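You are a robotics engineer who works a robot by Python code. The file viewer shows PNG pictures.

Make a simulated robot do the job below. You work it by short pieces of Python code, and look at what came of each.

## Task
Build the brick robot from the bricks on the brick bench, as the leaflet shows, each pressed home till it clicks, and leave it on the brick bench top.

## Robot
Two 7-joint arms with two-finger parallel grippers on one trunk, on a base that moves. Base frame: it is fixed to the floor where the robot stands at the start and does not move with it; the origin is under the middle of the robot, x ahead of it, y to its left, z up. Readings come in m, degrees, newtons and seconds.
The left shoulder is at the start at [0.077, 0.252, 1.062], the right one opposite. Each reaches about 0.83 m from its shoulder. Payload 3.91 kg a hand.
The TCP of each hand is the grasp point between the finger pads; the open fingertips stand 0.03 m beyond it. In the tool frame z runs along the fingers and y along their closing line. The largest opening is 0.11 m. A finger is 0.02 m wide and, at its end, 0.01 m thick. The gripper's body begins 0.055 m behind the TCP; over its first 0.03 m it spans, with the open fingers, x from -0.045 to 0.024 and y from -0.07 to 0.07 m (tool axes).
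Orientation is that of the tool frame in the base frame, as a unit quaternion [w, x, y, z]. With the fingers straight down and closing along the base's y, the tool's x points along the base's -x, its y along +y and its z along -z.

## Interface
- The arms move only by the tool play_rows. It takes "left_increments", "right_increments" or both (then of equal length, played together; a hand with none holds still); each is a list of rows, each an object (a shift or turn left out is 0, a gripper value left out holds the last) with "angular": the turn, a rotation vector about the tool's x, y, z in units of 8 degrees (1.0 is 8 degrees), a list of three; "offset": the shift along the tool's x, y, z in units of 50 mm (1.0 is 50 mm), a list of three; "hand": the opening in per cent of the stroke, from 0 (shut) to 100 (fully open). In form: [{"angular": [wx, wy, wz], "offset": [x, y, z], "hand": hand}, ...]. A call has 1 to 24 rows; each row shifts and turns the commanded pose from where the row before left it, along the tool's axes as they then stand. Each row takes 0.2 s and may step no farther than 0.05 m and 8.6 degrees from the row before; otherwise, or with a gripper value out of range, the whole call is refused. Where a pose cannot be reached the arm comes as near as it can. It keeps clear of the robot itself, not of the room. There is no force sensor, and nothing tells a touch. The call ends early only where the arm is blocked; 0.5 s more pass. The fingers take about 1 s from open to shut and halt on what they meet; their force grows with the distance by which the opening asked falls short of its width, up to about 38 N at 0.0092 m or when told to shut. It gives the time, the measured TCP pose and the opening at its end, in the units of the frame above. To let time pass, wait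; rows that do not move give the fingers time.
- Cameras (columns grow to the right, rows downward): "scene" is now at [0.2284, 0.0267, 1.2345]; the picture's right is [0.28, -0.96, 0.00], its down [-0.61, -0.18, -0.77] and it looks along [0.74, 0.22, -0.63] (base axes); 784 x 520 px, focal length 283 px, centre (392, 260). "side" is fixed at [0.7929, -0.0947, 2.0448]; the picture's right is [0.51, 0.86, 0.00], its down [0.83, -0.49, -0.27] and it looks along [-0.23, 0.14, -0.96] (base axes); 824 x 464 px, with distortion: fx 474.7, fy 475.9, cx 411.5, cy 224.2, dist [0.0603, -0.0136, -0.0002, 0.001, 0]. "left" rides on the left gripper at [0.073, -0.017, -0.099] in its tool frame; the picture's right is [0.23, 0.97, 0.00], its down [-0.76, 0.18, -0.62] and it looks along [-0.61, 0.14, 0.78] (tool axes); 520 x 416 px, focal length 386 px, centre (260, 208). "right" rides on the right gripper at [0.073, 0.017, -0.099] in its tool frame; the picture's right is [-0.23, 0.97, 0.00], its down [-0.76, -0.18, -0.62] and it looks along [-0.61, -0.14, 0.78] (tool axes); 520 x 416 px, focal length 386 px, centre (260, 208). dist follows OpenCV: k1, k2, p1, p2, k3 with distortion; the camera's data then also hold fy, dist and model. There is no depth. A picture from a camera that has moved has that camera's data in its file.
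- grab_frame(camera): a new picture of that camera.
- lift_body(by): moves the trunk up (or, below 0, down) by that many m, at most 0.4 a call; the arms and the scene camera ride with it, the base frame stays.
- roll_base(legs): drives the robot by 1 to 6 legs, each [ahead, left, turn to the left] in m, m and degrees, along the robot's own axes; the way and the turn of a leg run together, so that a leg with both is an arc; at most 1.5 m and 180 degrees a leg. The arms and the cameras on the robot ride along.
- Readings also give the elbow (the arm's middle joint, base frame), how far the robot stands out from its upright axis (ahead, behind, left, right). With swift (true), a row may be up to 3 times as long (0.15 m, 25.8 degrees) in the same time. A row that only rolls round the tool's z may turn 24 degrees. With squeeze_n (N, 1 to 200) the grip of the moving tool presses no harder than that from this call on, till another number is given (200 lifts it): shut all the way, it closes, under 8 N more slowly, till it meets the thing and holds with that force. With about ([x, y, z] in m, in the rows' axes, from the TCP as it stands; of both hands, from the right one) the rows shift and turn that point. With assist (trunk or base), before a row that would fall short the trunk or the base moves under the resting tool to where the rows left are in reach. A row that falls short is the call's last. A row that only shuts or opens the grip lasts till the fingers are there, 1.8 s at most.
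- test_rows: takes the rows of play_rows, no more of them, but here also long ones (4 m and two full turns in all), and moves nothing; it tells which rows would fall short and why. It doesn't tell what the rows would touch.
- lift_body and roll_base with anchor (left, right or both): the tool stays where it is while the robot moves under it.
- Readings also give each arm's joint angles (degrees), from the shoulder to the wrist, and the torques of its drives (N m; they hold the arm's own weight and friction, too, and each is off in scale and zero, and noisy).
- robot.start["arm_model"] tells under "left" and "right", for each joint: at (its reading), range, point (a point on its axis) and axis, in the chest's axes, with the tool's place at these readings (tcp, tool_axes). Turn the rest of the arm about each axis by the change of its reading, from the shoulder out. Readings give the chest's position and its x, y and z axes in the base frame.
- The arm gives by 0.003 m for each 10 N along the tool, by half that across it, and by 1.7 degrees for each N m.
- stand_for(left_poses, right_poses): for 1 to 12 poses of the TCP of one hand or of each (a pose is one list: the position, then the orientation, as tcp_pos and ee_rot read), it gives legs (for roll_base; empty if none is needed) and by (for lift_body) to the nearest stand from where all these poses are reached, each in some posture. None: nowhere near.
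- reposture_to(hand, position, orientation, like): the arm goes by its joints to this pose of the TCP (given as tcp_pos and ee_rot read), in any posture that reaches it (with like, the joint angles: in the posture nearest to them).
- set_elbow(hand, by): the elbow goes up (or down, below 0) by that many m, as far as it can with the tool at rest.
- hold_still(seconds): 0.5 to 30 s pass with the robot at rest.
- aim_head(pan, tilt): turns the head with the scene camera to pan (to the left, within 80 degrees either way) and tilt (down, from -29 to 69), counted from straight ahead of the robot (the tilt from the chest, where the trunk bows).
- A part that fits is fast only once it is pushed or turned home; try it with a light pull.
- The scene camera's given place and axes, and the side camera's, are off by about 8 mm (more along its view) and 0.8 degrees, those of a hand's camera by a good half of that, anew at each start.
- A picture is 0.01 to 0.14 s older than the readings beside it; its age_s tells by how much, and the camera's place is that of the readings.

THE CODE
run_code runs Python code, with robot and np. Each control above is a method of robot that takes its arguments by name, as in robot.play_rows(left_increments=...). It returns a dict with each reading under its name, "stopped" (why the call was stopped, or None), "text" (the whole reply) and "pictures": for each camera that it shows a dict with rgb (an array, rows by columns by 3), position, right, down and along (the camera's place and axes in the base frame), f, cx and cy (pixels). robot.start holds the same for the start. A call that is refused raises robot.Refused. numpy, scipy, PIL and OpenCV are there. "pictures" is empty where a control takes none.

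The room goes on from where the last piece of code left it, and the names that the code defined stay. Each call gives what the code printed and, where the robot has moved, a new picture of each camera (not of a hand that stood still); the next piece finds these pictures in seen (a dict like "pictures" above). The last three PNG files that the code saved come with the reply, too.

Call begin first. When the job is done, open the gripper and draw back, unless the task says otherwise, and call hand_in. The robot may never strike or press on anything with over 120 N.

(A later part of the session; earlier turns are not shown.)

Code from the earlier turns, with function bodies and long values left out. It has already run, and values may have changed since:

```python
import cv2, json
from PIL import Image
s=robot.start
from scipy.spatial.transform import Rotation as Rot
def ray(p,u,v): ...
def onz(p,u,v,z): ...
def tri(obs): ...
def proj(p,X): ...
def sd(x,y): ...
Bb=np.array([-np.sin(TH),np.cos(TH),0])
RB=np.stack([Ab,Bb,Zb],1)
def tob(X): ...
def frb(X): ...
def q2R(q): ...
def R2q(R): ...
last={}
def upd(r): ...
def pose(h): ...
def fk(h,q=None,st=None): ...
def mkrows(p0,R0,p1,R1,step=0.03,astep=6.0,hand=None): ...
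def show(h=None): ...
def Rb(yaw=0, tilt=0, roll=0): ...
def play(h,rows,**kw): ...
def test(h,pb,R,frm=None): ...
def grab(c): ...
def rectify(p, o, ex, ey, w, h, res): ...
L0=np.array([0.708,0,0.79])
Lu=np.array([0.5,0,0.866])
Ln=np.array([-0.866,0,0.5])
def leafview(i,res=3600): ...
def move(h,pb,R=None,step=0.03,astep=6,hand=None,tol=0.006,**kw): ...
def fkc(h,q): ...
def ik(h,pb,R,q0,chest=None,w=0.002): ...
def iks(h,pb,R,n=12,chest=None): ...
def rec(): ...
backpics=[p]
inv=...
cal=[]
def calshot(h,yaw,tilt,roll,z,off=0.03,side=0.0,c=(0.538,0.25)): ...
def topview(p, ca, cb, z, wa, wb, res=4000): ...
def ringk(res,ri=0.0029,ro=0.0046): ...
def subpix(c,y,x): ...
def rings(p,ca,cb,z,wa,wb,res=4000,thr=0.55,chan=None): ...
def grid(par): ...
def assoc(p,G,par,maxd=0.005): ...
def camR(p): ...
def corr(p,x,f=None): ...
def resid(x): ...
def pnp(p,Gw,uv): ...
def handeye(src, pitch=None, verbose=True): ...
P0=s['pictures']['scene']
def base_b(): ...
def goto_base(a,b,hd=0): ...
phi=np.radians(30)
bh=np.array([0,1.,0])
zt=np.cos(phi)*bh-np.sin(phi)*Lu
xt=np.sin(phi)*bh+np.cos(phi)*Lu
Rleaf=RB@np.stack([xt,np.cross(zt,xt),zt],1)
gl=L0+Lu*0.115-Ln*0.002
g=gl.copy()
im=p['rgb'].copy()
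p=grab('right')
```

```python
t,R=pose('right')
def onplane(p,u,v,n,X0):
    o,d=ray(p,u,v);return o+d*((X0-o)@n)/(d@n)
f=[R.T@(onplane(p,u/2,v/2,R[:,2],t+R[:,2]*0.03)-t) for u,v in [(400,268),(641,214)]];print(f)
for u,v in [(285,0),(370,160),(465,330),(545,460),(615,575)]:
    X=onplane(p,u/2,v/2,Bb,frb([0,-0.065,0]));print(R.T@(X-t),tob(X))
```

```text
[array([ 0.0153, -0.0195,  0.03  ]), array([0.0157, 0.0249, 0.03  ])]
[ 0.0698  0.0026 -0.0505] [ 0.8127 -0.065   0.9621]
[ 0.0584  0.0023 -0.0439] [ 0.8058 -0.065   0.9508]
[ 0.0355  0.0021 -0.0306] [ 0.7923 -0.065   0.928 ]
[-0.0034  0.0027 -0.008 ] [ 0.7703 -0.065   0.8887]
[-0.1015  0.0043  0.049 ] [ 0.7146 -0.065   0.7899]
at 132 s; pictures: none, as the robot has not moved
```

```python
def grip(h,val,n=None):
    kw={} if n is None else {'squeeze_n':n}
    r=upd(robot.play_rows(**{h+'_increments':[{'hand':val}]},**kw));return r
def rel(h,db,n=1,R=None,**kw):
    R=pose(h)[1] if R is None else R
    return play(h,[{'offset':(R.T@frb(db)/0.05/n).tolist()} for i in range(n)],**kw)
grip('right',8);r=grip('right',0,15);show('right');print(last['right_joint torques'])
s0=grab('side');l0=grab('left');r0=grab('right')
r=rel('right',[0,-0.012,0],n=4,R=Rleaf);show('right');print(last['right_joint torques'],r['text'][-200:])
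l1=grab('left');r1=grab('right')
Image.fromarray(np.vstack([np.hstack([l0['rgb'],l1['rgb']]),np.hstack([r0['rgb'],r1['rgb']])])).save('a.png')
```

```text
right tcp(b) [ 0.7687 -0.0545  0.8896] z [-0.249  0.865 -0.435] x [0.433 0.502 0.749] open 0.003 q [90.0, 1.3, -87.0, 49.2, 138.2, -54.2, 126.3] elb [ 0.601 -0.429  1.048]
chest [ 0.2737 -0.2025  1.1841] t 134.1 stopped None
[20.52, -3.05, 6.42, 2.39, 1.13, -0.2, -0.19]
right tcp(b) [ 0.7693 -0.0666  0.8895] z [-0.25   0.868 -0.429] x [0.433 0.496 0.752] open 0.0028 q [89.6, 3.3, -86.5, 51.3, 138.1, -54.3, 126.2] elb [ 0.6   -0.441  1.048]
chest [ 0.2735 -0.2024  1.1841] t 135.3 stopped None
[19.08, -0.58, 5.55, 2.25, 0.71, -0.13, -0.12] nds out: [0.629, 0.28, 0.627, 0.315]
chest position: [0.3197, -0.1164, 1.1841]
chest axes: [[0.8833, 0.2682, -0.3846], [-0.2906, 0.9569, -0.0001], [0.368, 0.1118, 0.9231]]
head pan, tilt: [15.1, 45.1]
at 135 s; pictures: scene, right, side, a.png
```

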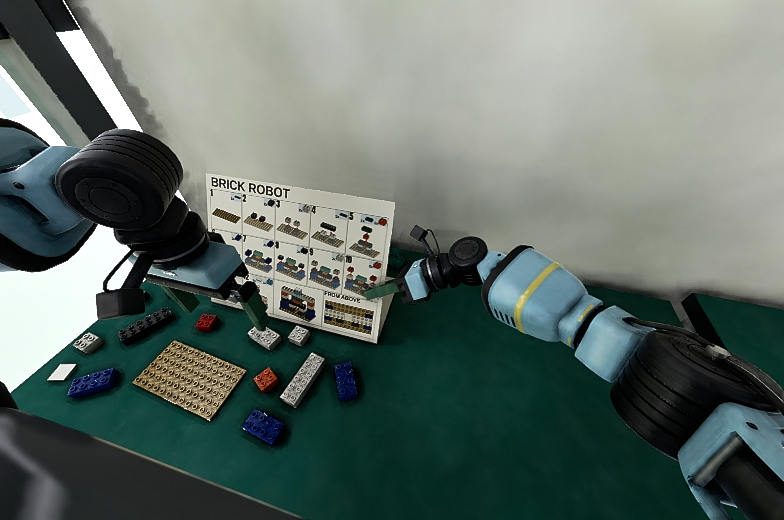

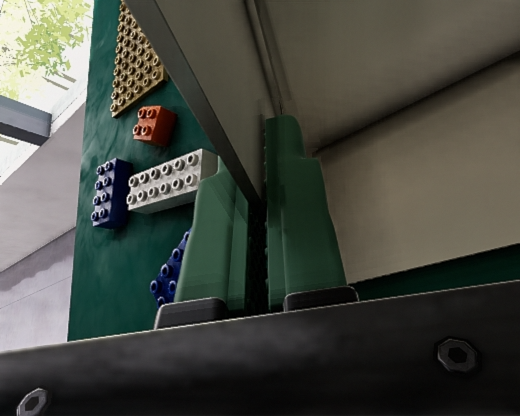

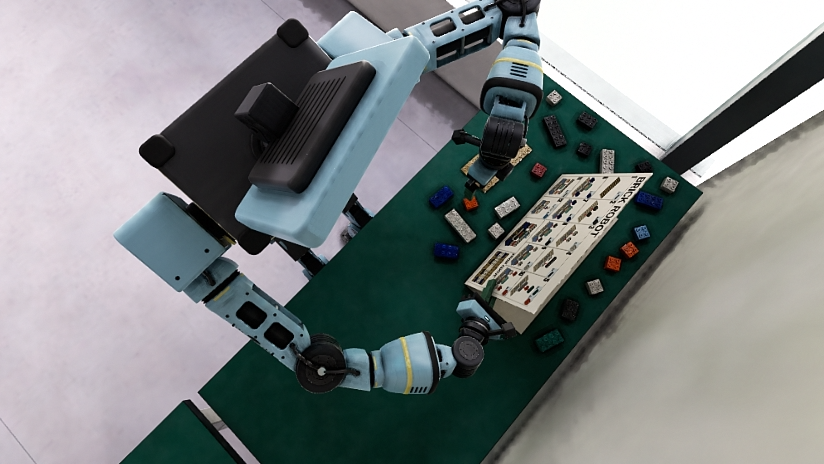

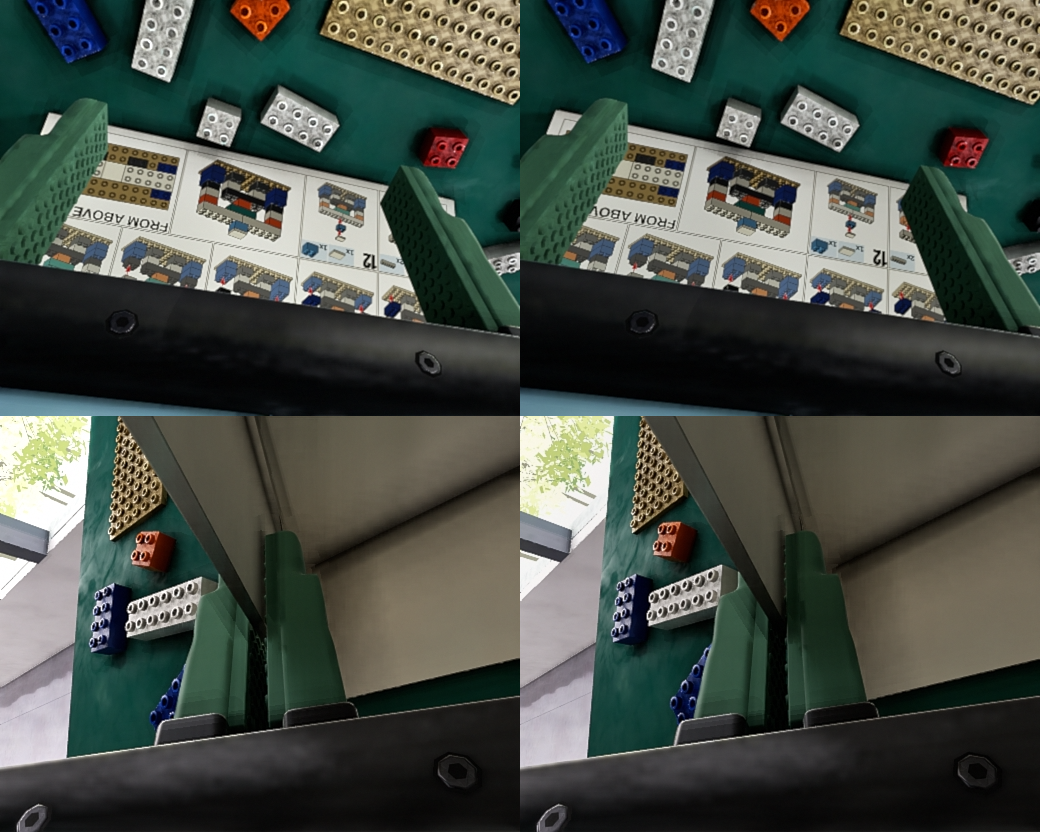

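```python
leaf_home=dict(tcp=[0.7685,-0.0545,0.8895])
grip('right',0,25)
r=rel('right',[0,-0.15,0],n=15,R=Rleaf);show('right')
```

```text
right tcp(b) [ 0.7673 -0.2179  0.888 ] z [-0.249  0.869 -0.428] x [0.433 0.495 0.753] open 0.0027 q [88.9, 25.6, -85.7, 68.0, 140.3, -59.0, 122.7] elb [ 0.583 -0.568  1.052]
chest [ 0.2736 -0.2027  1.1837] t 139.2 stopped None
at 139 s; pictures: scene, right, side
```

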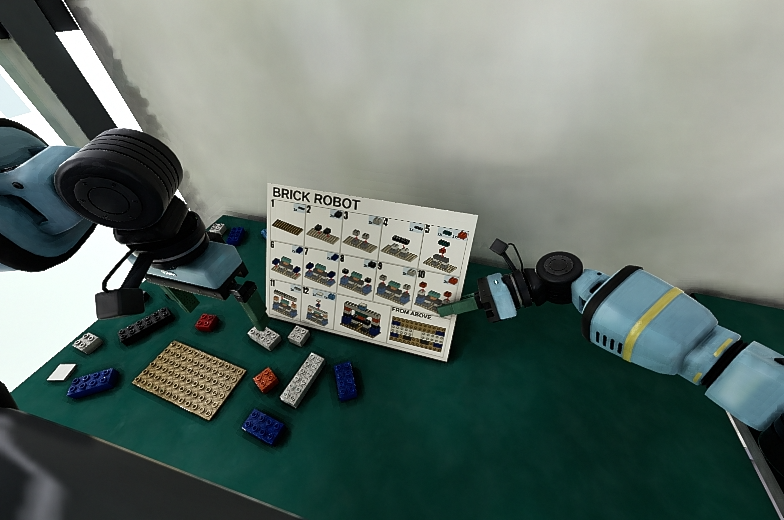

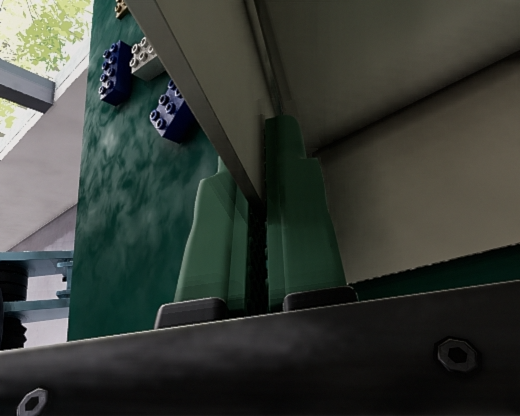

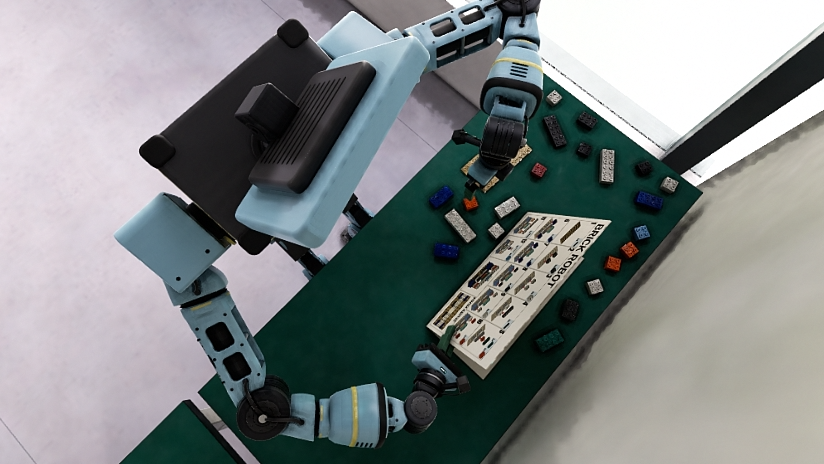

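```python
for bt in (-0.34,-0.46,-0.575):
    t=tob(pose('right')[0]);d=np.array([0.768,bt,0.8898])-t
    r=rel('right',d,n=10);show('right')
    if 'out of reach' in r['text'] or r['stopped']: print(r['text']);break
```

```text
right tcp(b) [ 0.7685 -0.3389  0.8916] z [-0.251  0.866 -0.433] x [0.433 0.501 0.75 ] open 0.0027 q [87.7, 38.2, -83.2, 68.7, 142.6, -69.6, 116.1] elb [ 0.549 -0.634  1.063]
chest [ 0.2737 -0.2027  1.1837] t 141.5 stopped None
right tcp(b) [ 0.7674 -0.4602  0.8893] z [-0.248  0.869 -0.429] x [0.434 0.496 0.752] open 0.0027 q [86.1, 45.8, -79.3, 59.8, 143.4, -84.3, 107.7] elb [ 0.524 -0.673  1.068]
chest [ 0.2746 -0.2024  1.1821] t 143.8 stopped None
right tcp(b) [ 0.7687 -0.5743  0.8907] z [-0.254  0.865 -0.432] x [0.432 0.501 0.75 ] open 0.0027 q [87.5, 43.8, -77.0, 34.8, 140.4, -104.2, 95.8] elb [ 0.534 -0.663  1.068]
chest [ 0.2747 -0.2022  1.1823] t 146.3 stopped None
at 146 s; pictures: scene, right, side
```

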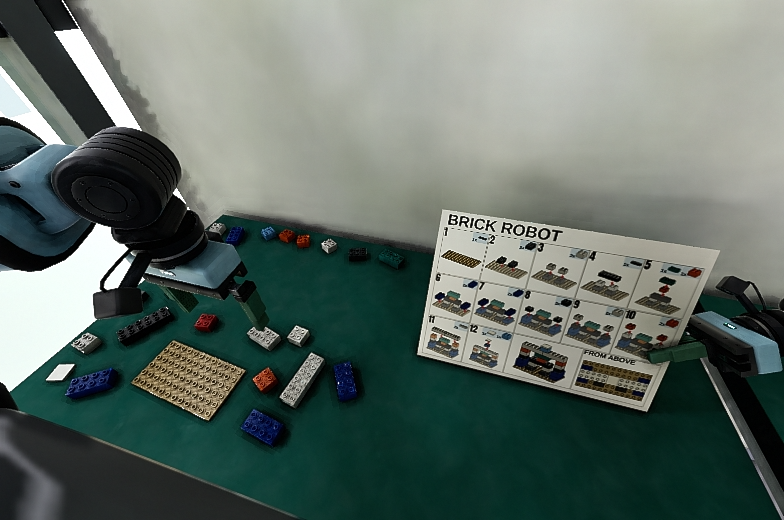

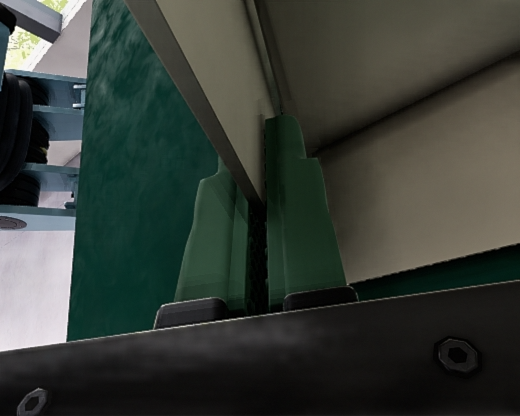

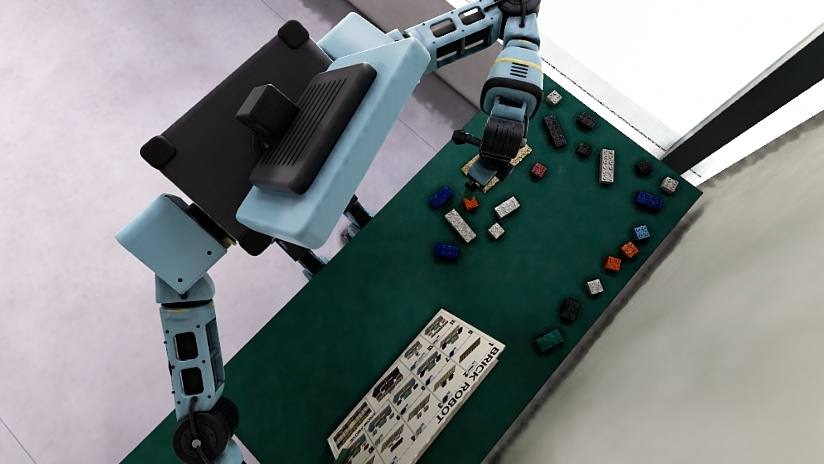

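```python
leaf_now=tob(pose('right')[0]);print(leaf_now)
grip('right',45,200)
r=upd(robot.roll_base(legs=[[0,-0.08,0]]));show('right')
t=tob(pose('right')[0])
print(test('right',[0.58,t[1],0.97],Rleaf)['text'])
```

```text
[ 0.7687 -0.5743  0.8907]
right tcp(b) [ 0.7684 -0.6605  0.8898] z [-0.248  0.868 -0.43 ] x [0.432 0.496 0.753] open 0.0493 q [87.5, 43.8, -76.9, 34.6, 140.4, -104.3, 95.8] elb [ 0.532 -0.743  1.07 ]
chest [ 0.275  -0.2856  1.1817] t 148.2 stopped None
every row is in reach
at 148 s; pictures: scene, right, left, side
```

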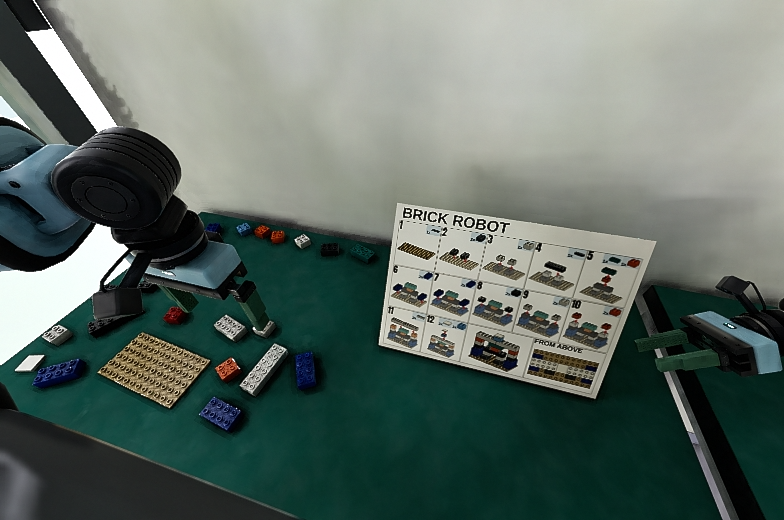

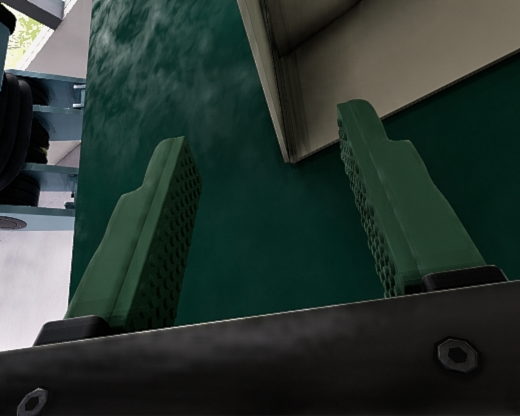

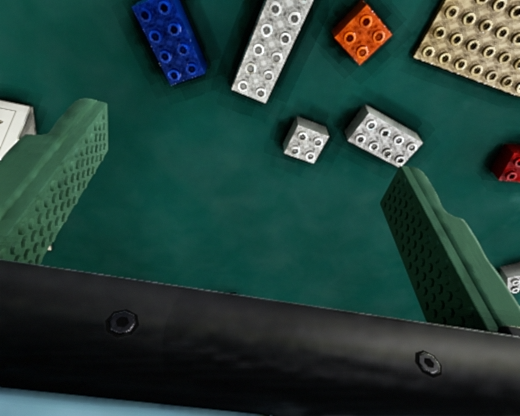

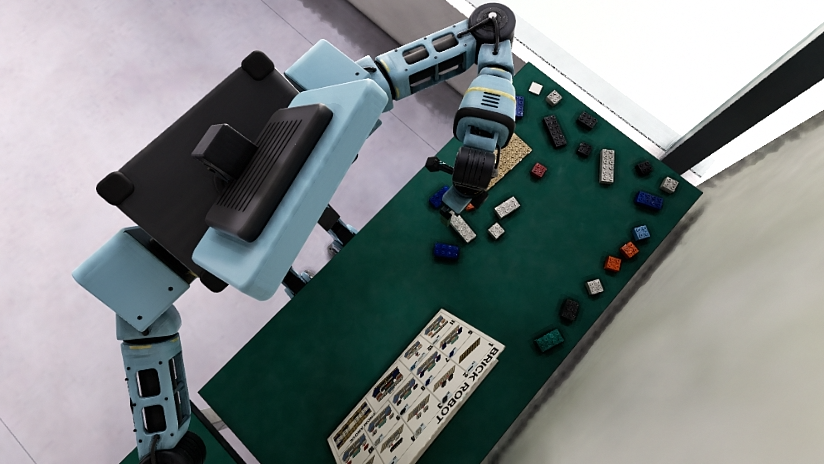

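```python
move('right',[0.60,-0.66,0.98],Rleaf)
move('right',[0.56,-0.62,1.02],Rb(50,15),hand=100)
show('right')
xc=handeye('cam',0.016,False);xt_=handeye('tcp',0.016,False)
# nominal mount (mean of picture pose in tool frame)
def mount(ps):
    ts=[p['tcp'][1].T@(p['position']-p['tcp'][0]) for p in ps]
    Rs=Rot.from_matrix([p['tcp'][1].T@camR(p) for p in ps]).mean().as_matrix()
    return np.mean(ts,0),Rs
NOM={'left':mount(cal)};print(NOM)
tn,Rn=NOM['left']
t1=tn+Rn@xc[:3];R1=Rn@Rot.from_rotvec(xc[3:6]).as_matrix();t2=xt_[:3];R2=Rot.from_rotvec(xt_[3:6]).as_matrix()
print(t1,t2,np.degrees(Rot.from_matrix(R1.T@R2).as_rotvec()))
HE={'left':((t1+t2)/2,Rot.from_matrix([R1,R2]).mean().as_matrix())}
def setcam(p,t,R):
    q=dict(p);q.update(position=t,right=R[:,0],down=R[:,1],along=R[:,2]);return q
def shot(h):
    p=grab(h);p['h']=h
    tn,Rn=NOM[h];Rt=camR(p)@Rn.T;tt=p['position']-Rt@tn
    t0,R0=p['tcp'];R=Rot.from_matrix([Rt,R0]).mean().as_matrix();t=(tt+t0)/2
    th,Rh=HE[h];q=setcam(p,t+R@th,R@Rh);q['tool']=(t,R);return q
goto_base(0.26,-0.1)
move('left',[0.80,0.10,0.93],Rb(0,5));show('left')
pa=shot('left')
Image.fromarray(topview(pa,0.93,0.1,0.804,0.2,0.4,3500)).save('a.png')
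```

```text
right tcp(b) [ 0.5604 -0.6207  1.0202] z [ 0.163  0.2   -0.966] x [-0.623 -0.738 -0.258] open 0.1096 q [83.8, 94.8, -53.9, 142.1, 97.2, -77.2, -1.4] elb [ 0.303 -0.868  1.188]
chest [ 0.275  -0.2822  1.1781] t 156.8 stopped None
cam 0.016 t [ 1.2521 -2.9232 -1.1042] plate [0.5415 0.2557 0.7894] yaw -4.635949442687578 pitch 16.0 sd [0.452  0.4526 0.5826 0.0878 0.0642 0.0542]
tcp 0.016 t [ 76.3894 -16.3019 -99.5079] plate [0.5404 0.256  0.7912] yaw -4.6784186523541855 pitch 16.0 sd [0.3617 0.5758 0.6388 0.076  0.0728 0.0532]
{'left': (array([ 0.0728, -0.017 , -0.0987]), array([[ 0.2279, -0.7615, -0.6068],
       [ 0.9737,  0.1782,  0.1421],
       [-0.0001, -0.6232,  0.782 ]]))}
[ 0.0759 -0.0164 -0.0977] [ 0.0764 -0.0163 -0.0995] [ 0.0001 -0.0266  0.0324]
base (array([ 0.2563, -0.0977]), 0.3999999999999986) None
left tcp(b) [0.8011 0.1007 0.9283] z [ 0.086 -0.002 -0.996] x [-0.996 -0.001 -0.086] open 0.1101 q [108.5, 38.2, -92.6, 94.3, 81.8, -81.9, 56.7] elb [0.587 0.339 1.149]
chest [ 0.2936 -0.0973  1.1803] t 161.6 stopped None
at 162 s; pictures: scene, right, left, side, a.png
```

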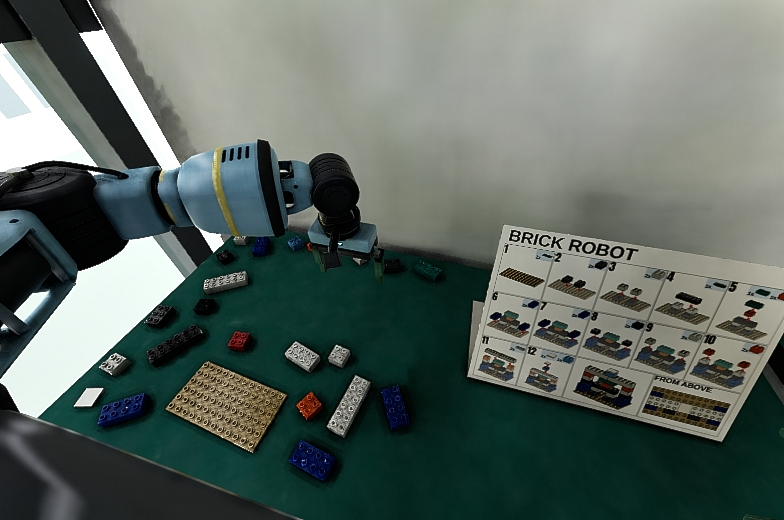

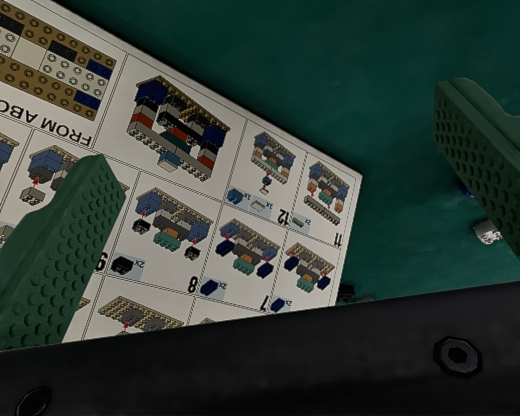

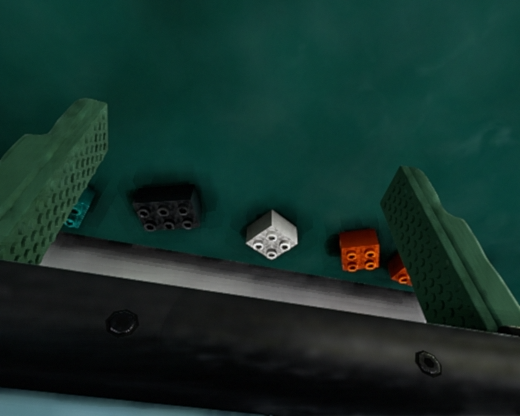

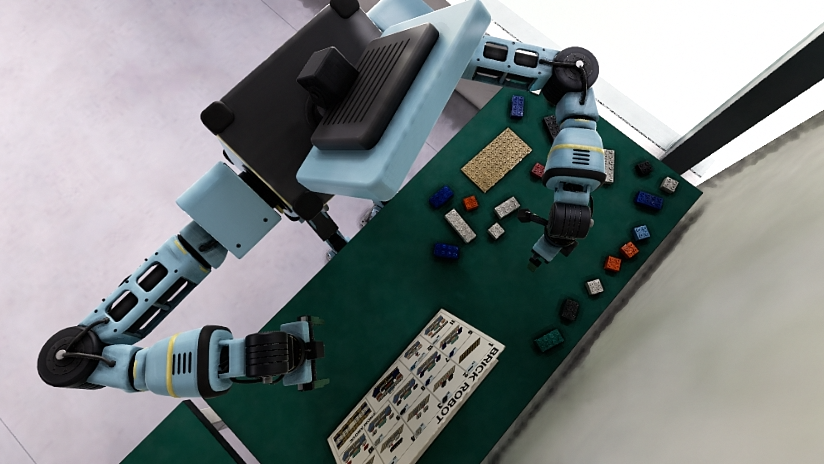

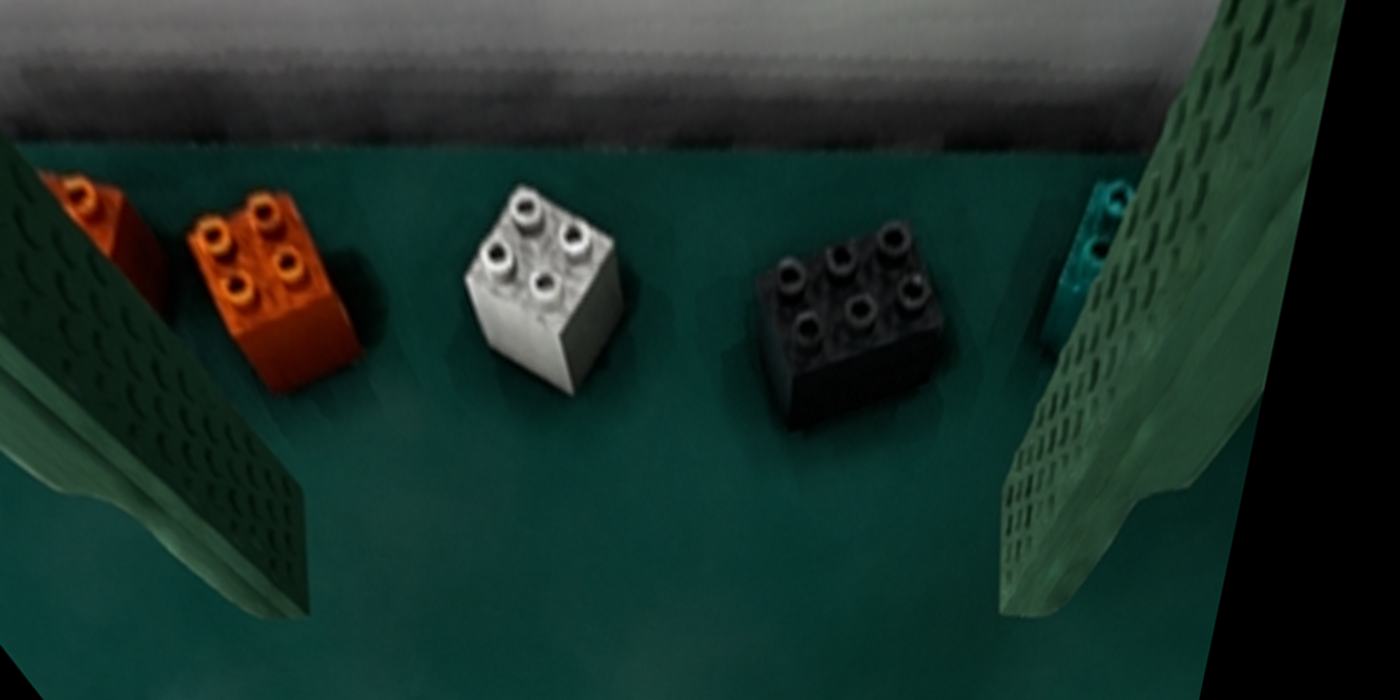

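```python
pb_=backpics[0]
for u,v in [(345,230),(365,375)]:
    print('wall edge',tob(onplane(pb_,520-u/2,416-v/2,Bb,frb([0,0.74,0]))),tob(onplane(pb_,520-u/2,416-v/2,Bb,frb([0,0.85,0]))))
print(tob(onz(P0,622,202,0.78)),tob(onz(P0,612,213,0.78)))
move('left',[0.66,0.18,0.95],Rb(0))
goto_base(0.12,-0.03)
PL=np.array([0.541,0.2558,0.7903,-4.65,0.016])
def locate(p,PLx=None,maxd=0.005,mask=None):
    # camera pose in the plate-fixed world, from the plate's studs
    PLx=PL if PLx is None else PLx
    G=grid(PLx).reshape(-1,3);Gw=frb(G);c=p
    for it,md in enumerate((maxd,0.0012)):
        j,uv=assoc(c,G,PLx,md)
        if mask is not None: k=mask.ravel()[j];j,uv=j[k],uv[k]
        c,rms=pnp(c,Gw[j],uv)
    th,Rh=HE[p['h']];R=camR(c)@Rh.T;t=c['position']-R@th
    c['tool']=(t,R);c['n']=len(j);c['rms']=rms
    return c
def eul(R,R0): return tob(np.degrees(Rot.from_matrix(R@R0.T).as_rotvec()))
move('left',[0.54,0.25,0.86],Rb(-90))
def rep(tag):
    p=shot('left');c=locate(p);print(tag,tob(c['tool'][0])*1000,eul(c['tool'][1],Rb(-90)).round(2),'read-vis',((tob(p['tool'][0])-tob(c['tool'][0]))*1000).round(1),c['n'],round(c['rms'],2));return c
rep('start');upd(robot.hold_still(seconds=1));rep('hold')
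for d in [(0,0,0),(0.3,0,0),(0.3,0,0),(0.3,0,0),(-0.3,0,0),(-0.3,0,0),(0,0.3,0),(0,0.3,0),(0,-1,0),(0,0,-0.5),(0,0,-5),(0,0,-5),(0,0,10)]:
    rel('left',np.array(d)/1000,R=Rb(-90));rep(str(d))
```

```text
wall edge [1.0554 0.74   0.9589] [1.0805 0.85   0.955 ]
wall edge [1.0442 0.74   0.7434] [1.0681 0.85   0.7188]
[ 1.0902 -0.8164  0.78  ] [ 1.0166 -0.7383  0.78  ]
base (array([ 0.1238, -0.0292]), 0.10000000000000142) None
start [540.5849 251.2396 860.4357] [-0.06 -0.19  0.04] read-vis [-0.2 -0.1  0.1] 49 0.08
hold [540.4985 251.1475 860.5508] [-0.12 -0.23  0.21] read-vis [-0.  -0.2  0.7] 49 0.08
(0, 0, 0) [540.5066 251.1614 860.5756] [-0.12 -0.24  0.21] read-vis [-0.  -0.2  0.7] 49 0.07
(0.3, 0, 0) [541.127  251.3385 859.8737] [-0.11 -0.18  0.17] read-vis [0.1 0.  0.6] 49 0.09
(0.3, 0, 0) [541.124  251.3733 860.1071] [-0.14 -0.19  0.19] read-vis [0.1 0.  0.6] 49 0.09
(0.3, 0, 0) [542.0101 251.6696 860.1947] [-0.1  -0.22  0.2 ] read-vis [0.5 0.5 0.7] 49 0.08
(-0.3, 0, 0) [541.2311 251.3092 860.3425] [-0.06 -0.27  0.2 ] read-vis [0.3 0.1 0.6] 49 0.08
(-0.3, 0, 0) [541.7133 251.3115 860.3336] [-0.08 -0.19  0.2 ] read-vis [0.3 0.1 0.5] 49 0.09
(0, 0.3, 0) [541.7074 251.2739 860.3471] [-0.07 -0.2   0.19] read-vis [0.3 0.1 0.5] 49 0.08
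(0, 0.3, 0) [541.414  252.3113 860.3471] [-0.09 -0.28  0.22] read-vis [0.7 0.  0.6] 50 0.08
(0, -1, 0) [540.7351 251.1362 860.3708] [-0.09 -0.27  0.23] read-vis [-0.1 -0.1  0.1] 49 0.07
(0, 0, -0.5) [540.687  251.1328 860.3423] [-0.09 -0.25  0.22] read-vis [-0.2 -0.2  0.1] 49 0.08
(0, 0, -5) [540.2361 250.8204 854.4215] [-0.1  -0.16  0.17] read-vis [-0.1  0.  -0.1] 51 0.1
(0, 0, -5) [540.1035 250.5745 849.2727] [-0.13 -0.19  0.19] read-vis [-0.1 -0.1  0. ] 51 0.08
(0, 0, 10) [541.1053 251.0503 859.4585] [-0.1  -0.25  0.22] read-vis [-0.   0.4  0.9] 49 0.09
at 175 s; pictures: scene, right, left, side
```

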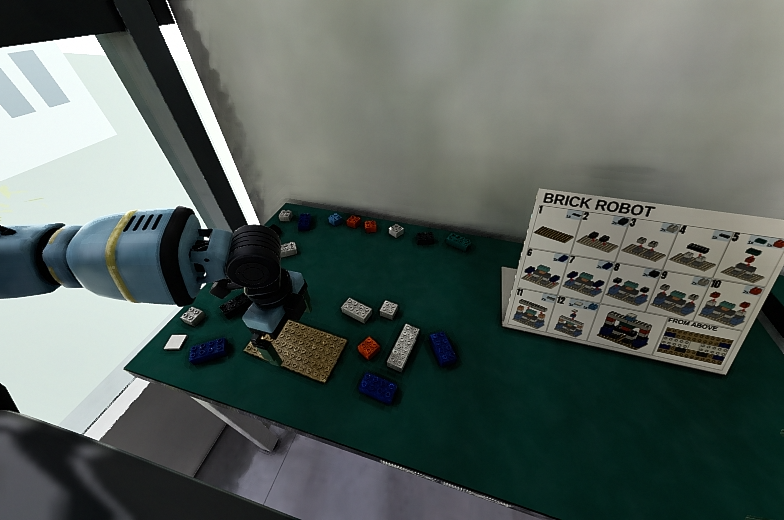

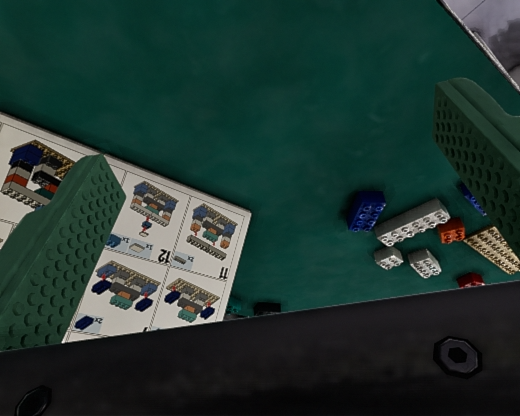

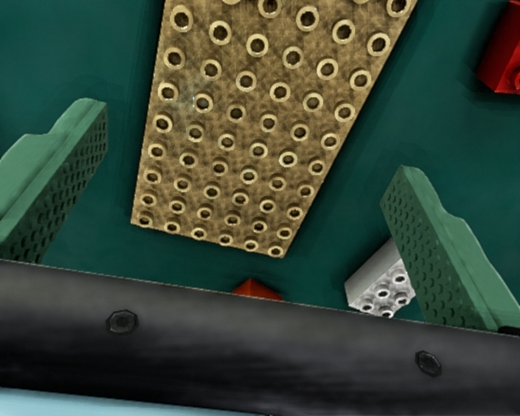

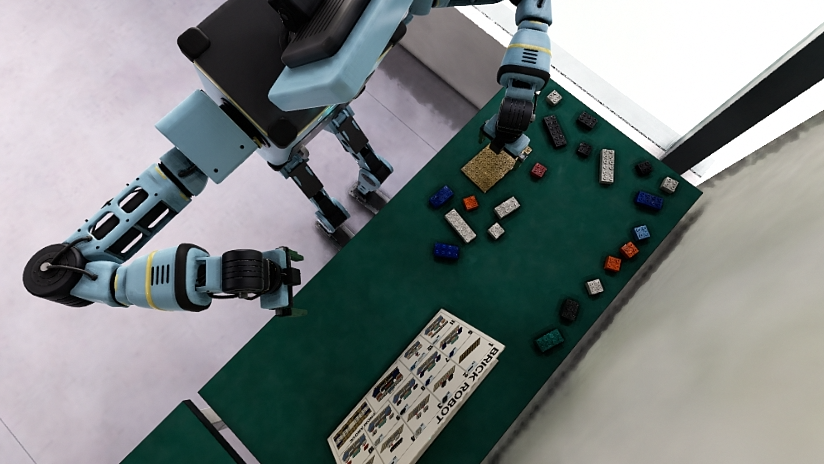

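```python
def jac(h,q=None):
    m=s['arm_model'][h];q=np.array(last[h+'_joint angles'] if q is None else q,float)
    C=np.array(last['chest axes']).T
    p0,R0=fkc(h,q);J=np.zeros((6,7))
    for i in range(7):
        d=q.copy();d[i]+=0.01;p1,R1=fkc(h,d)
        J[:3,i]=C@(p1[-1]-p0[-1])/np.radians(0.01);J[3:,i]=C@Rot.from_matrix(R1@R0.T).as_rotvec()/np.radians(0.01)
    return J
def tq(h): return np.array(last[h+'_joint torques'])
def force(h,t0):
    J=jac(h);F=np.linalg.lstsq(J[:3].T,tq(h)-t0,rcond=None)[0];return tob(F)
move('left',[0.466,0.24,0.85],Rb(-90),hand=0)
move('left',[0.466,0.24,0.820],Rb(-90),step=0.01)
t0=tq('left')
for i in range(16):
    rel('left',[0,0,-0.001],R=Rb(-90));p=shot('left')
    try: c=locate(p);v=tob(c['tool'][0])*1000
    except Exception as ex: v=None
    F=force('left',t0)
    print(i,tob(p['tool'][0])*1000,v,F.round(1),tq('left'))
    if F[2]<-14: break
rel('left',[0,0,0.04],n=2,R=Rb(-90))
```

```text
0 [465.8588 240.1047 817.247 ] [465.5368 239.8843 817.9819] [ 0.  -0.1  0.5] [10.23  1.61  5.48  2.96  0.    0.15  0.13]
1 [466.3471 238.8922 816.2466] [465.8203 238.8575 816.4268] [ 0.9 -0.6 -0.8] [10.25  1.28  5.39  2.67 -0.05  0.11  0.17]
2 [465.8609 239.5285 815.3237] [465.949  238.9117 815.452 ] [ 0.8 -1.  -1.2] [ 9.94  1.21  5.47  2.75 -0.07  0.18  0.15]
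3 [467.2485 239.4852 815.5334] [466.7655 239.2937 815.3163] [ 1.1 -0.9  0.1] [10.82  1.07  5.48  2.73  0.07  0.17  0.08]
4 [467.9806 239.4956 814.4022] [467.0534 239.1791 813.4535] [ 1.3 -1.  -1.4] [10.19  1.15  5.41  2.57 -0.11  0.21  0.12]
5 [467.3423 240.5379 812.5015] [466.7824 240.0917 812.355 ] [-0.   0.3  0.2] [10.1   1.89  5.35  2.87 -0.07  0.22  0.1 ]
6 [466.7632 238.811  810.2829] [466.1369 238.9684 811.3539] [-0.2 -0.7  0.4] [10.2   1.33  5.37  3.2  -0.08  0.12  0.15]
7 [466.223  238.7657 810.4931] [466.0975 238.9215 810.1944] [ 0.8 -1.1 -1. ] [10.19  1.09  5.33  2.82 -0.07  0.22  0.11]
8 [466.2376 238.7706 810.0919] [466.177  238.881  809.8621] [ 0.8 -0.9 -2.4] [9.79 1.12 5.05 2.55 0.01 0.13 0.14]
9 [466.2546 238.738  810.1171] [466.1998 238.8452 809.8715] [ 1.2 -1.4 -4. ] [9.49 0.92 4.79 2.36 0.01 0.24 0.12]
10 [466.2345 238.6671 810.1001] [466.1834 238.8329 809.8671] [ 2.  -1.9 -7.2] [ 8.62  0.78  4.56  1.92 -0.17  0.38  0.13]
11 [466.2599 238.7291 810.1247] [466.1737 238.8452 809.8717] [ 0.4  1.3 -6.8] [ 8.09  2.27  3.75  1.69 -0.27  0.08  0.06]
12 [466.2376 238.7357 810.0848] [466.1528 238.8723 809.8403] [  1.8  -0.1 -11.5] [ 7.24  1.55  3.23  1.03 -0.24  0.21  0.11]
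13 [466.2371 238.6593 810.0733] [466.1401 238.8359 809.8873] [  2.8  -3.2 -14.5] [ 6.76  0.26  3.1   1.18 -0.16  0.77  0.2 ]
at 185 s; pictures: scene, left, side
```

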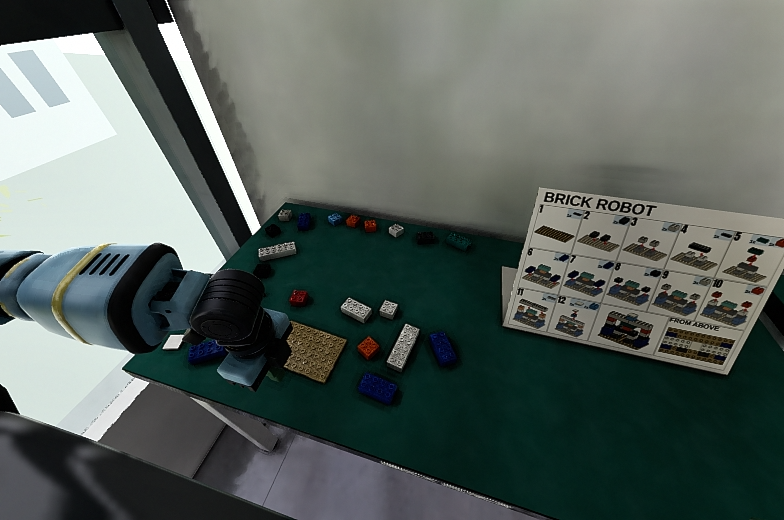

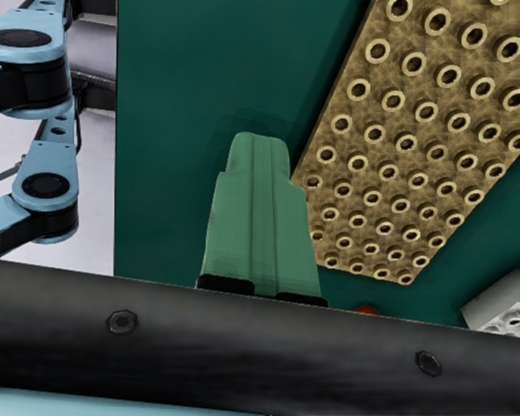

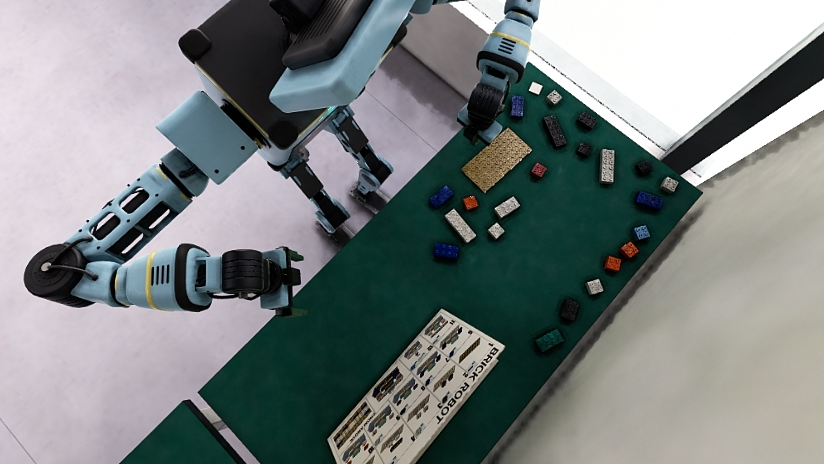

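```python
ZB=0.780;HB=0.0192;HS=0.004;PT=0.016
from scipy.ndimage import map_coordinates
def cmap(p,ca,cb,z,wa,wb,res=4000):
    im=topview(p,ca,cb,z,wa,wb,res);g=np.sqrt(im.astype(np.float32).mean(2)+2)
    k,m=ringk(res);n=k.shape[0]//2
    c=cv2.matchTemplate(g,k,cv2.TM_CCOEFF_NORMED,mask=m);c[~np.isfinite(c)]=0
    return np.clip(np.pad(c,n),-1,1),im
def studs2(a,b,psi,n):
    u,v=np.mgrid[0:n,0:2];u=(u.ravel()-(n-1)/2)*PT;v=(v.ravel()-.5)*PT
    c,s_=np.cos(np.radians(psi)),np.sin(np.radians(psi))
    return np.stack([a+c*u-s_*v,b+s_*u+c*v],-1)
def findbrick(p,a,b,n,z=None,search=0.02,psi0=None,dpsi=10):
    z=ZB+HB+HS if z is None else z
    w=2*search+n*PT+0.03;res=4000
    c,im=cmap(p,a,b,z,w,w,res);cs=cv2.GaussianBlur(c,(0,0),1.5)
    N=c.shape[0];m=int(search*res);best=(-9,)
    for psi in (np.arange(0,90 if n==2 else 180,1.5) if psi0 is None else psi0+np.arange(-dpsi,dpsi+.1,1.5)):
        S=0
        for da,db in studs2(0,0,psi,n):
            y=N//2-int(round(da*res));x=N//2-int(round(db*res));S=S+cs[y-m:y+m+1,x-m:x+m+1]
        i=np.unravel_index(S.argmax(),S.shape)
        if S[i]>best[0]:best=(S[i],a-(i[0]-m)/res,b-(i[1]-m)/res,psi)
    from scipy.optimize import minimize
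    def val(x):
        P=studs2(x[0]/1000,x[1]/1000,x[2],n)
        return map_coordinates(cs,[(a+w/2-P[:,0])*res-.5,(b+w/2-P[:,1])*res-.5],order=1)
    x0=np.array([best[1]*1000,best[2]*1000,best[3]])
    o=minimize(lambda x:-val(x).mean(),x0,method='Nelder-Mead',options=dict(initial_simplex=x0+np.vstack([np.zeros(3),np.eye(3)*.4]),xatol=.01))
    x=o.x;im=im.copy()
    for P in studs2(x[0]/1000,x[1]/1000,x[2],n):
        cv2.circle(im,(int((b+w/2-P[1])*res),int((a+w/2-P[0])*res)),2,(255,0,255),-1)
    return dict(a=x[0]/1000,b=x[1]/1000,psi=x[2],n=n,score=-o.fun,smin=val(x).min(),im=im)
NS=dict(tile=2,g1=2,bl1=4,k26=6,k23a=3,k22a=2,g26a=6,k22b=2,g2=2,bl2=4,lb=2,o2=2,o3=2,g3=2,k23b=3,teal=4,red=2,g24=4,g4=2,o1=2,bl3=4,g26b=6,bl4=4)
B={k:dict(a=tob(onz(*sd(*inv[k]),0.80))[0],b=tob(onz(*sd(*inv[k]),0.80))[1]+0.005,psi=0,n=NS[k],score=0) for k in inv}
def sheet(ims,name='a.png',sz=300,cols=5):
    ims=[cv2.resize(i,(sz,sz),interpolation=cv2.INTER_AREA) for i in ims]
    while len(ims)%cols: ims.append(np.zeros_like(ims[0]))
    Image.fromarray(np.vstack([np.hstack(ims[i:i+cols]) for i in range(0,len(ims),cols)])).save(name)
def survey(p,names,**kw):
    out=[]
    for k in names:
        f=findbrick(p,B[k]['a'],B[k]['b'],NS[k],**kw);im=f.pop('im')
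        print(k,{a:round(float(v),4) for a,v in f.items()});B[k].update(f)
        cv2.putText(im,k,(5,40),0,1.4,(255,255,0),2);out.append(im)
    return out
ims=[]
move('left',[0.50,0.22,0.93],Rb(-40),hand=100)
move('left',[0.52,0.04,0.93],Rb(0));pA=shot('left');ims+=survey(pA,['bl3','o1','g26b','bl4','g4','g24'])
move('left',[0.50,0.42,0.93],Rb(0));pB=shot('left');ims+=survey(pB,['bl1','g1','k26']);show('left')
move('left',[0.66,0.43,0.93],Rb(0));pC=shot('left');ims+=survey(pC,['k23a','k22a','g26a','red']);show('left')
sheet(ims)
```

```text
bl3 {'a': 0.5009, 'b': 0.0624, 'psi': 82.6132, 'n': 4.0, 'score': 0.7555, 'smin': 0.6872}
o1 {'a': 0.5727, 'b': 0.1044, 'psi': 61.0433, 'n': 2.0, 'score': 0.7314, 'smin': 0.7024}
g26b {'a': 0.5951, 'b': 0.0354, 'psi': 170.2693, 'n': 6.0, 'score': 0.6902, 'smin': 0.6456}
bl4 {'a': 0.6133, 'b': -0.0431, 'psi': 32.4644, 'n': 4.0, 'score': 0.5794, 'smin': 0.1272}
g4 {'a': 0.6762, 'b': 0.0908, 'psi': 82.2733, 'n': 2.0, 'score': 0.6442, 'smin': 0.5891}
g24 {'a': 0.6553, 'b': 0.1623, 'psi': 75.2127, 'n': 4.0, 'score': 0.7095, 'smin': 0.6661}
bl1 {'a': 0.4807, 'b': 0.4202, 'psi': 125.659, 'n': 4.0, 'score': 0.6787, 'smin': 0.2464}
g1 {'a': 0.5412, 'b': 0.5137, 'psi': 83.7227, 'n': 2.0, 'score': 0.6988, 'smin': 0.6638}
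k26 {'a': 0.6093, 'b': 0.4311, 'psi': 150.5564, 'n': 6.0, 'score': 0.6133, 'smin': 0.3377}
left tcp(b) [0.5019 0.4199 0.9288] z [ 0.001 -0.004 -1.   ] x [-1.     0.003 -0.001] open 0.1098 q [101.9, 86.0, -87.4, 117.1, 85.4, -82.4, 30.8] elb [0.228 0.553 1.165]
chest [ 0.1583 -0.0301  1.1784] t 192.1 stopped None
k23a {'a': 0.656, 'b': 0.5203, 'psi': 5.6463, 'n': 3.0, 'score': 0.7103, 'smin': 0.6835}
k22a {'a': 0.7057, 'b': 0.4435, 'psi': 12.6282, 'n': 2.0, 'score': 0.5186, 'smin': 0.4582}
g26a {'a': 0.7821, 'b': 0.4446, 'psi': 124.8208, 'n': 6.0, 'score': 0.7205, 'smin': 0.6815}
red {'a': 0.65, 'b': 0.3071, 'psi': 8.9882, 'n': 2.0, 'score': 0.382, 'smin': -0.0}
left tcp(b) [0.6591 0.4297 0.9301] z [-0.    -0.002 -1.   ] x [-1.     0.003  0.   ] open 0.1098 q [107.5, 61.2, -90.0, 80.1, 88.2, -84.5, 18.5] elb [0.359 0.5   1.153]
chest [ 0.1586 -0.0303  1.178 ] t 193.8 stopped None
at 194 s; pictures: scene, left, side, a.png
```

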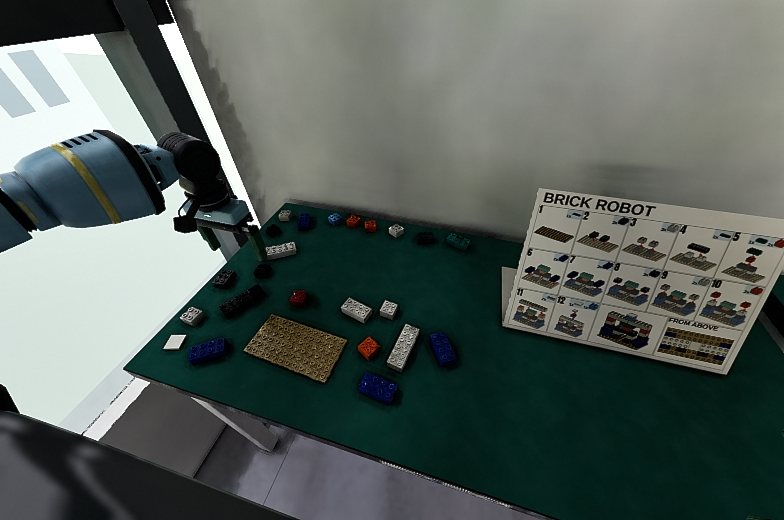

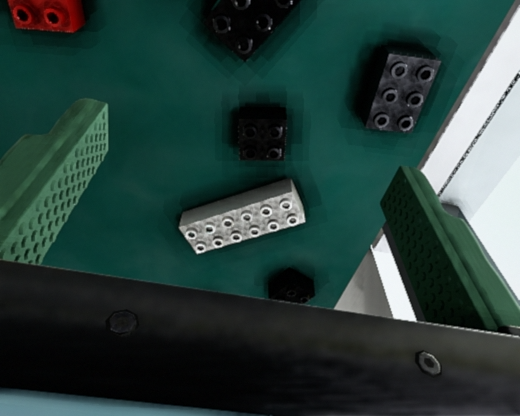

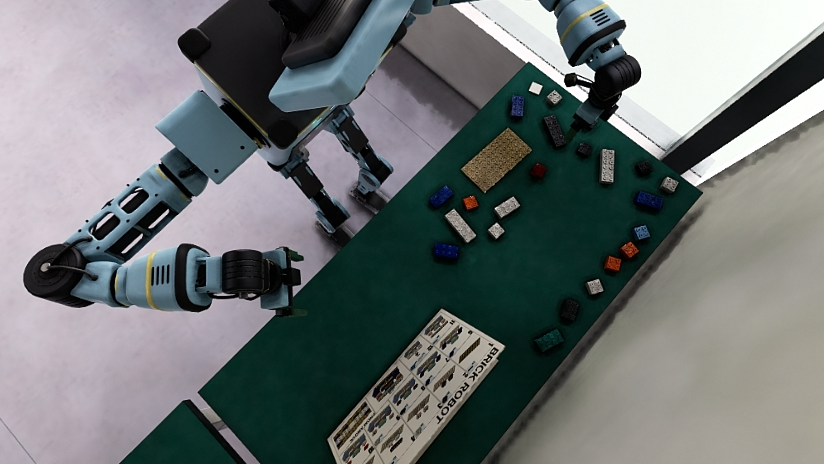

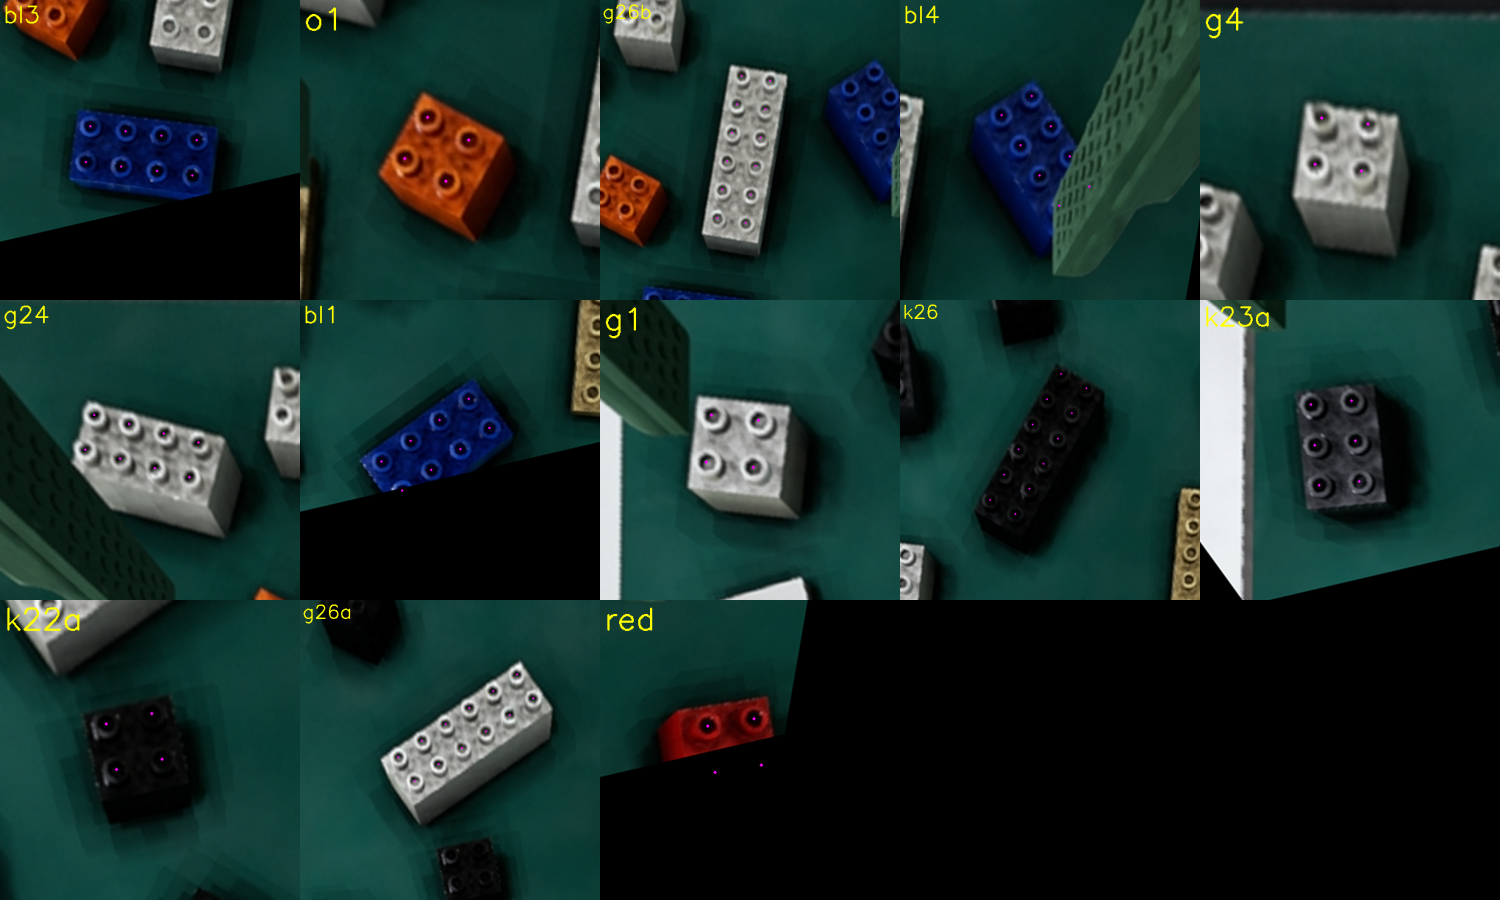

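```python
move('left',[0.62,0.2,0.95],Rb(0))
goto_base(0.275,-0.12)
ims=[]
move('left',[0.88,0.0,0.90],Rb(0,15));p=shot('left');ims+=survey(p,['teal','k23b']);show('left')
move('left',[0.88,0.17,0.90],Rb(0,15));p=shot('left');ims+=survey(p,['g3','o3']);show('left')
move('left',[0.88,0.30,0.90],Rb(0,15));p=shot('left');ims+=survey(p,['o2','lb'],search=0.012);show('left')
sheet(ims)
```

```text
base (array([ 0.2706, -0.1227]), 0.3999999999999986) None
teal {'a': 0.9595, 'b': -0.041, 'psi': 69.4812, 'n': 4.0, 'score': 0.7403, 'smin': 0.6497}
k23b {'a': 0.9511, 'b': 0.056, 'psi': 110.0442, 'n': 3.0, 'score': 0.7366, 'smin': 0.6906}
left tcp(b) [ 0.8798 -0.0009  0.9018] z [ 0.257  0.001 -0.966] x [-0.966 -0.001 -0.257] open 0.1098 q [104.5, 23.2, -91.6, 79.7, 70.3, -75.7, 59.0] elb [0.637 0.24  1.124]
chest [ 0.3085 -0.1214  1.1794] t 199.4 stopped None
g3 {'a': 0.9616, 'b': 0.1481, 'psi': 59.0677, 'n': 2.0, 'score': 0.7037, 'smin': 0.67}
o3 {'a': 0.9604, 'b': 0.2298, 'psi': 24.9576, 'n': 2.0, 'score': 0.7284, 'smin': 0.6595}
left tcp(b) [0.8791 0.1698 0.8997] z [ 0.264 -0.    -0.964] x [-0.964  0.    -0.264] open 0.1098 q [104.0, 44.5, -91.1, 85.1, 73.5, -70.5, 43.2] elb [0.58  0.346 1.13 ]
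chest [ 0.3098 -0.1197  1.1786] t 201.2 stopped None
o2 {'a': 0.9697, 'b': 0.289, 'psi': 77.7859, 'n': 2.0, 'score': 0.752, 'smin': 0.6915}
lb {'a': 0.9648, 'b': 0.3494, 'psi': 58.4124, 'n': 2.0, 'score': 0.7521, 'smin': 0.7141}
left tcp(b) [0.878  0.2998 0.8993] z [ 0.264 -0.005 -0.965] x [-0.965  0.002 -0.264] open 0.1098 q [102.4, 54.5, -88.7, 76.8, 79.6, -67.2, 23.7] elb [0.537 0.386 1.13 ]
chest [ 0.3095 -0.1191  1.179 ] t 202.6 stopped None
at 203 s; pictures: scene, right, left, side, a.png
```

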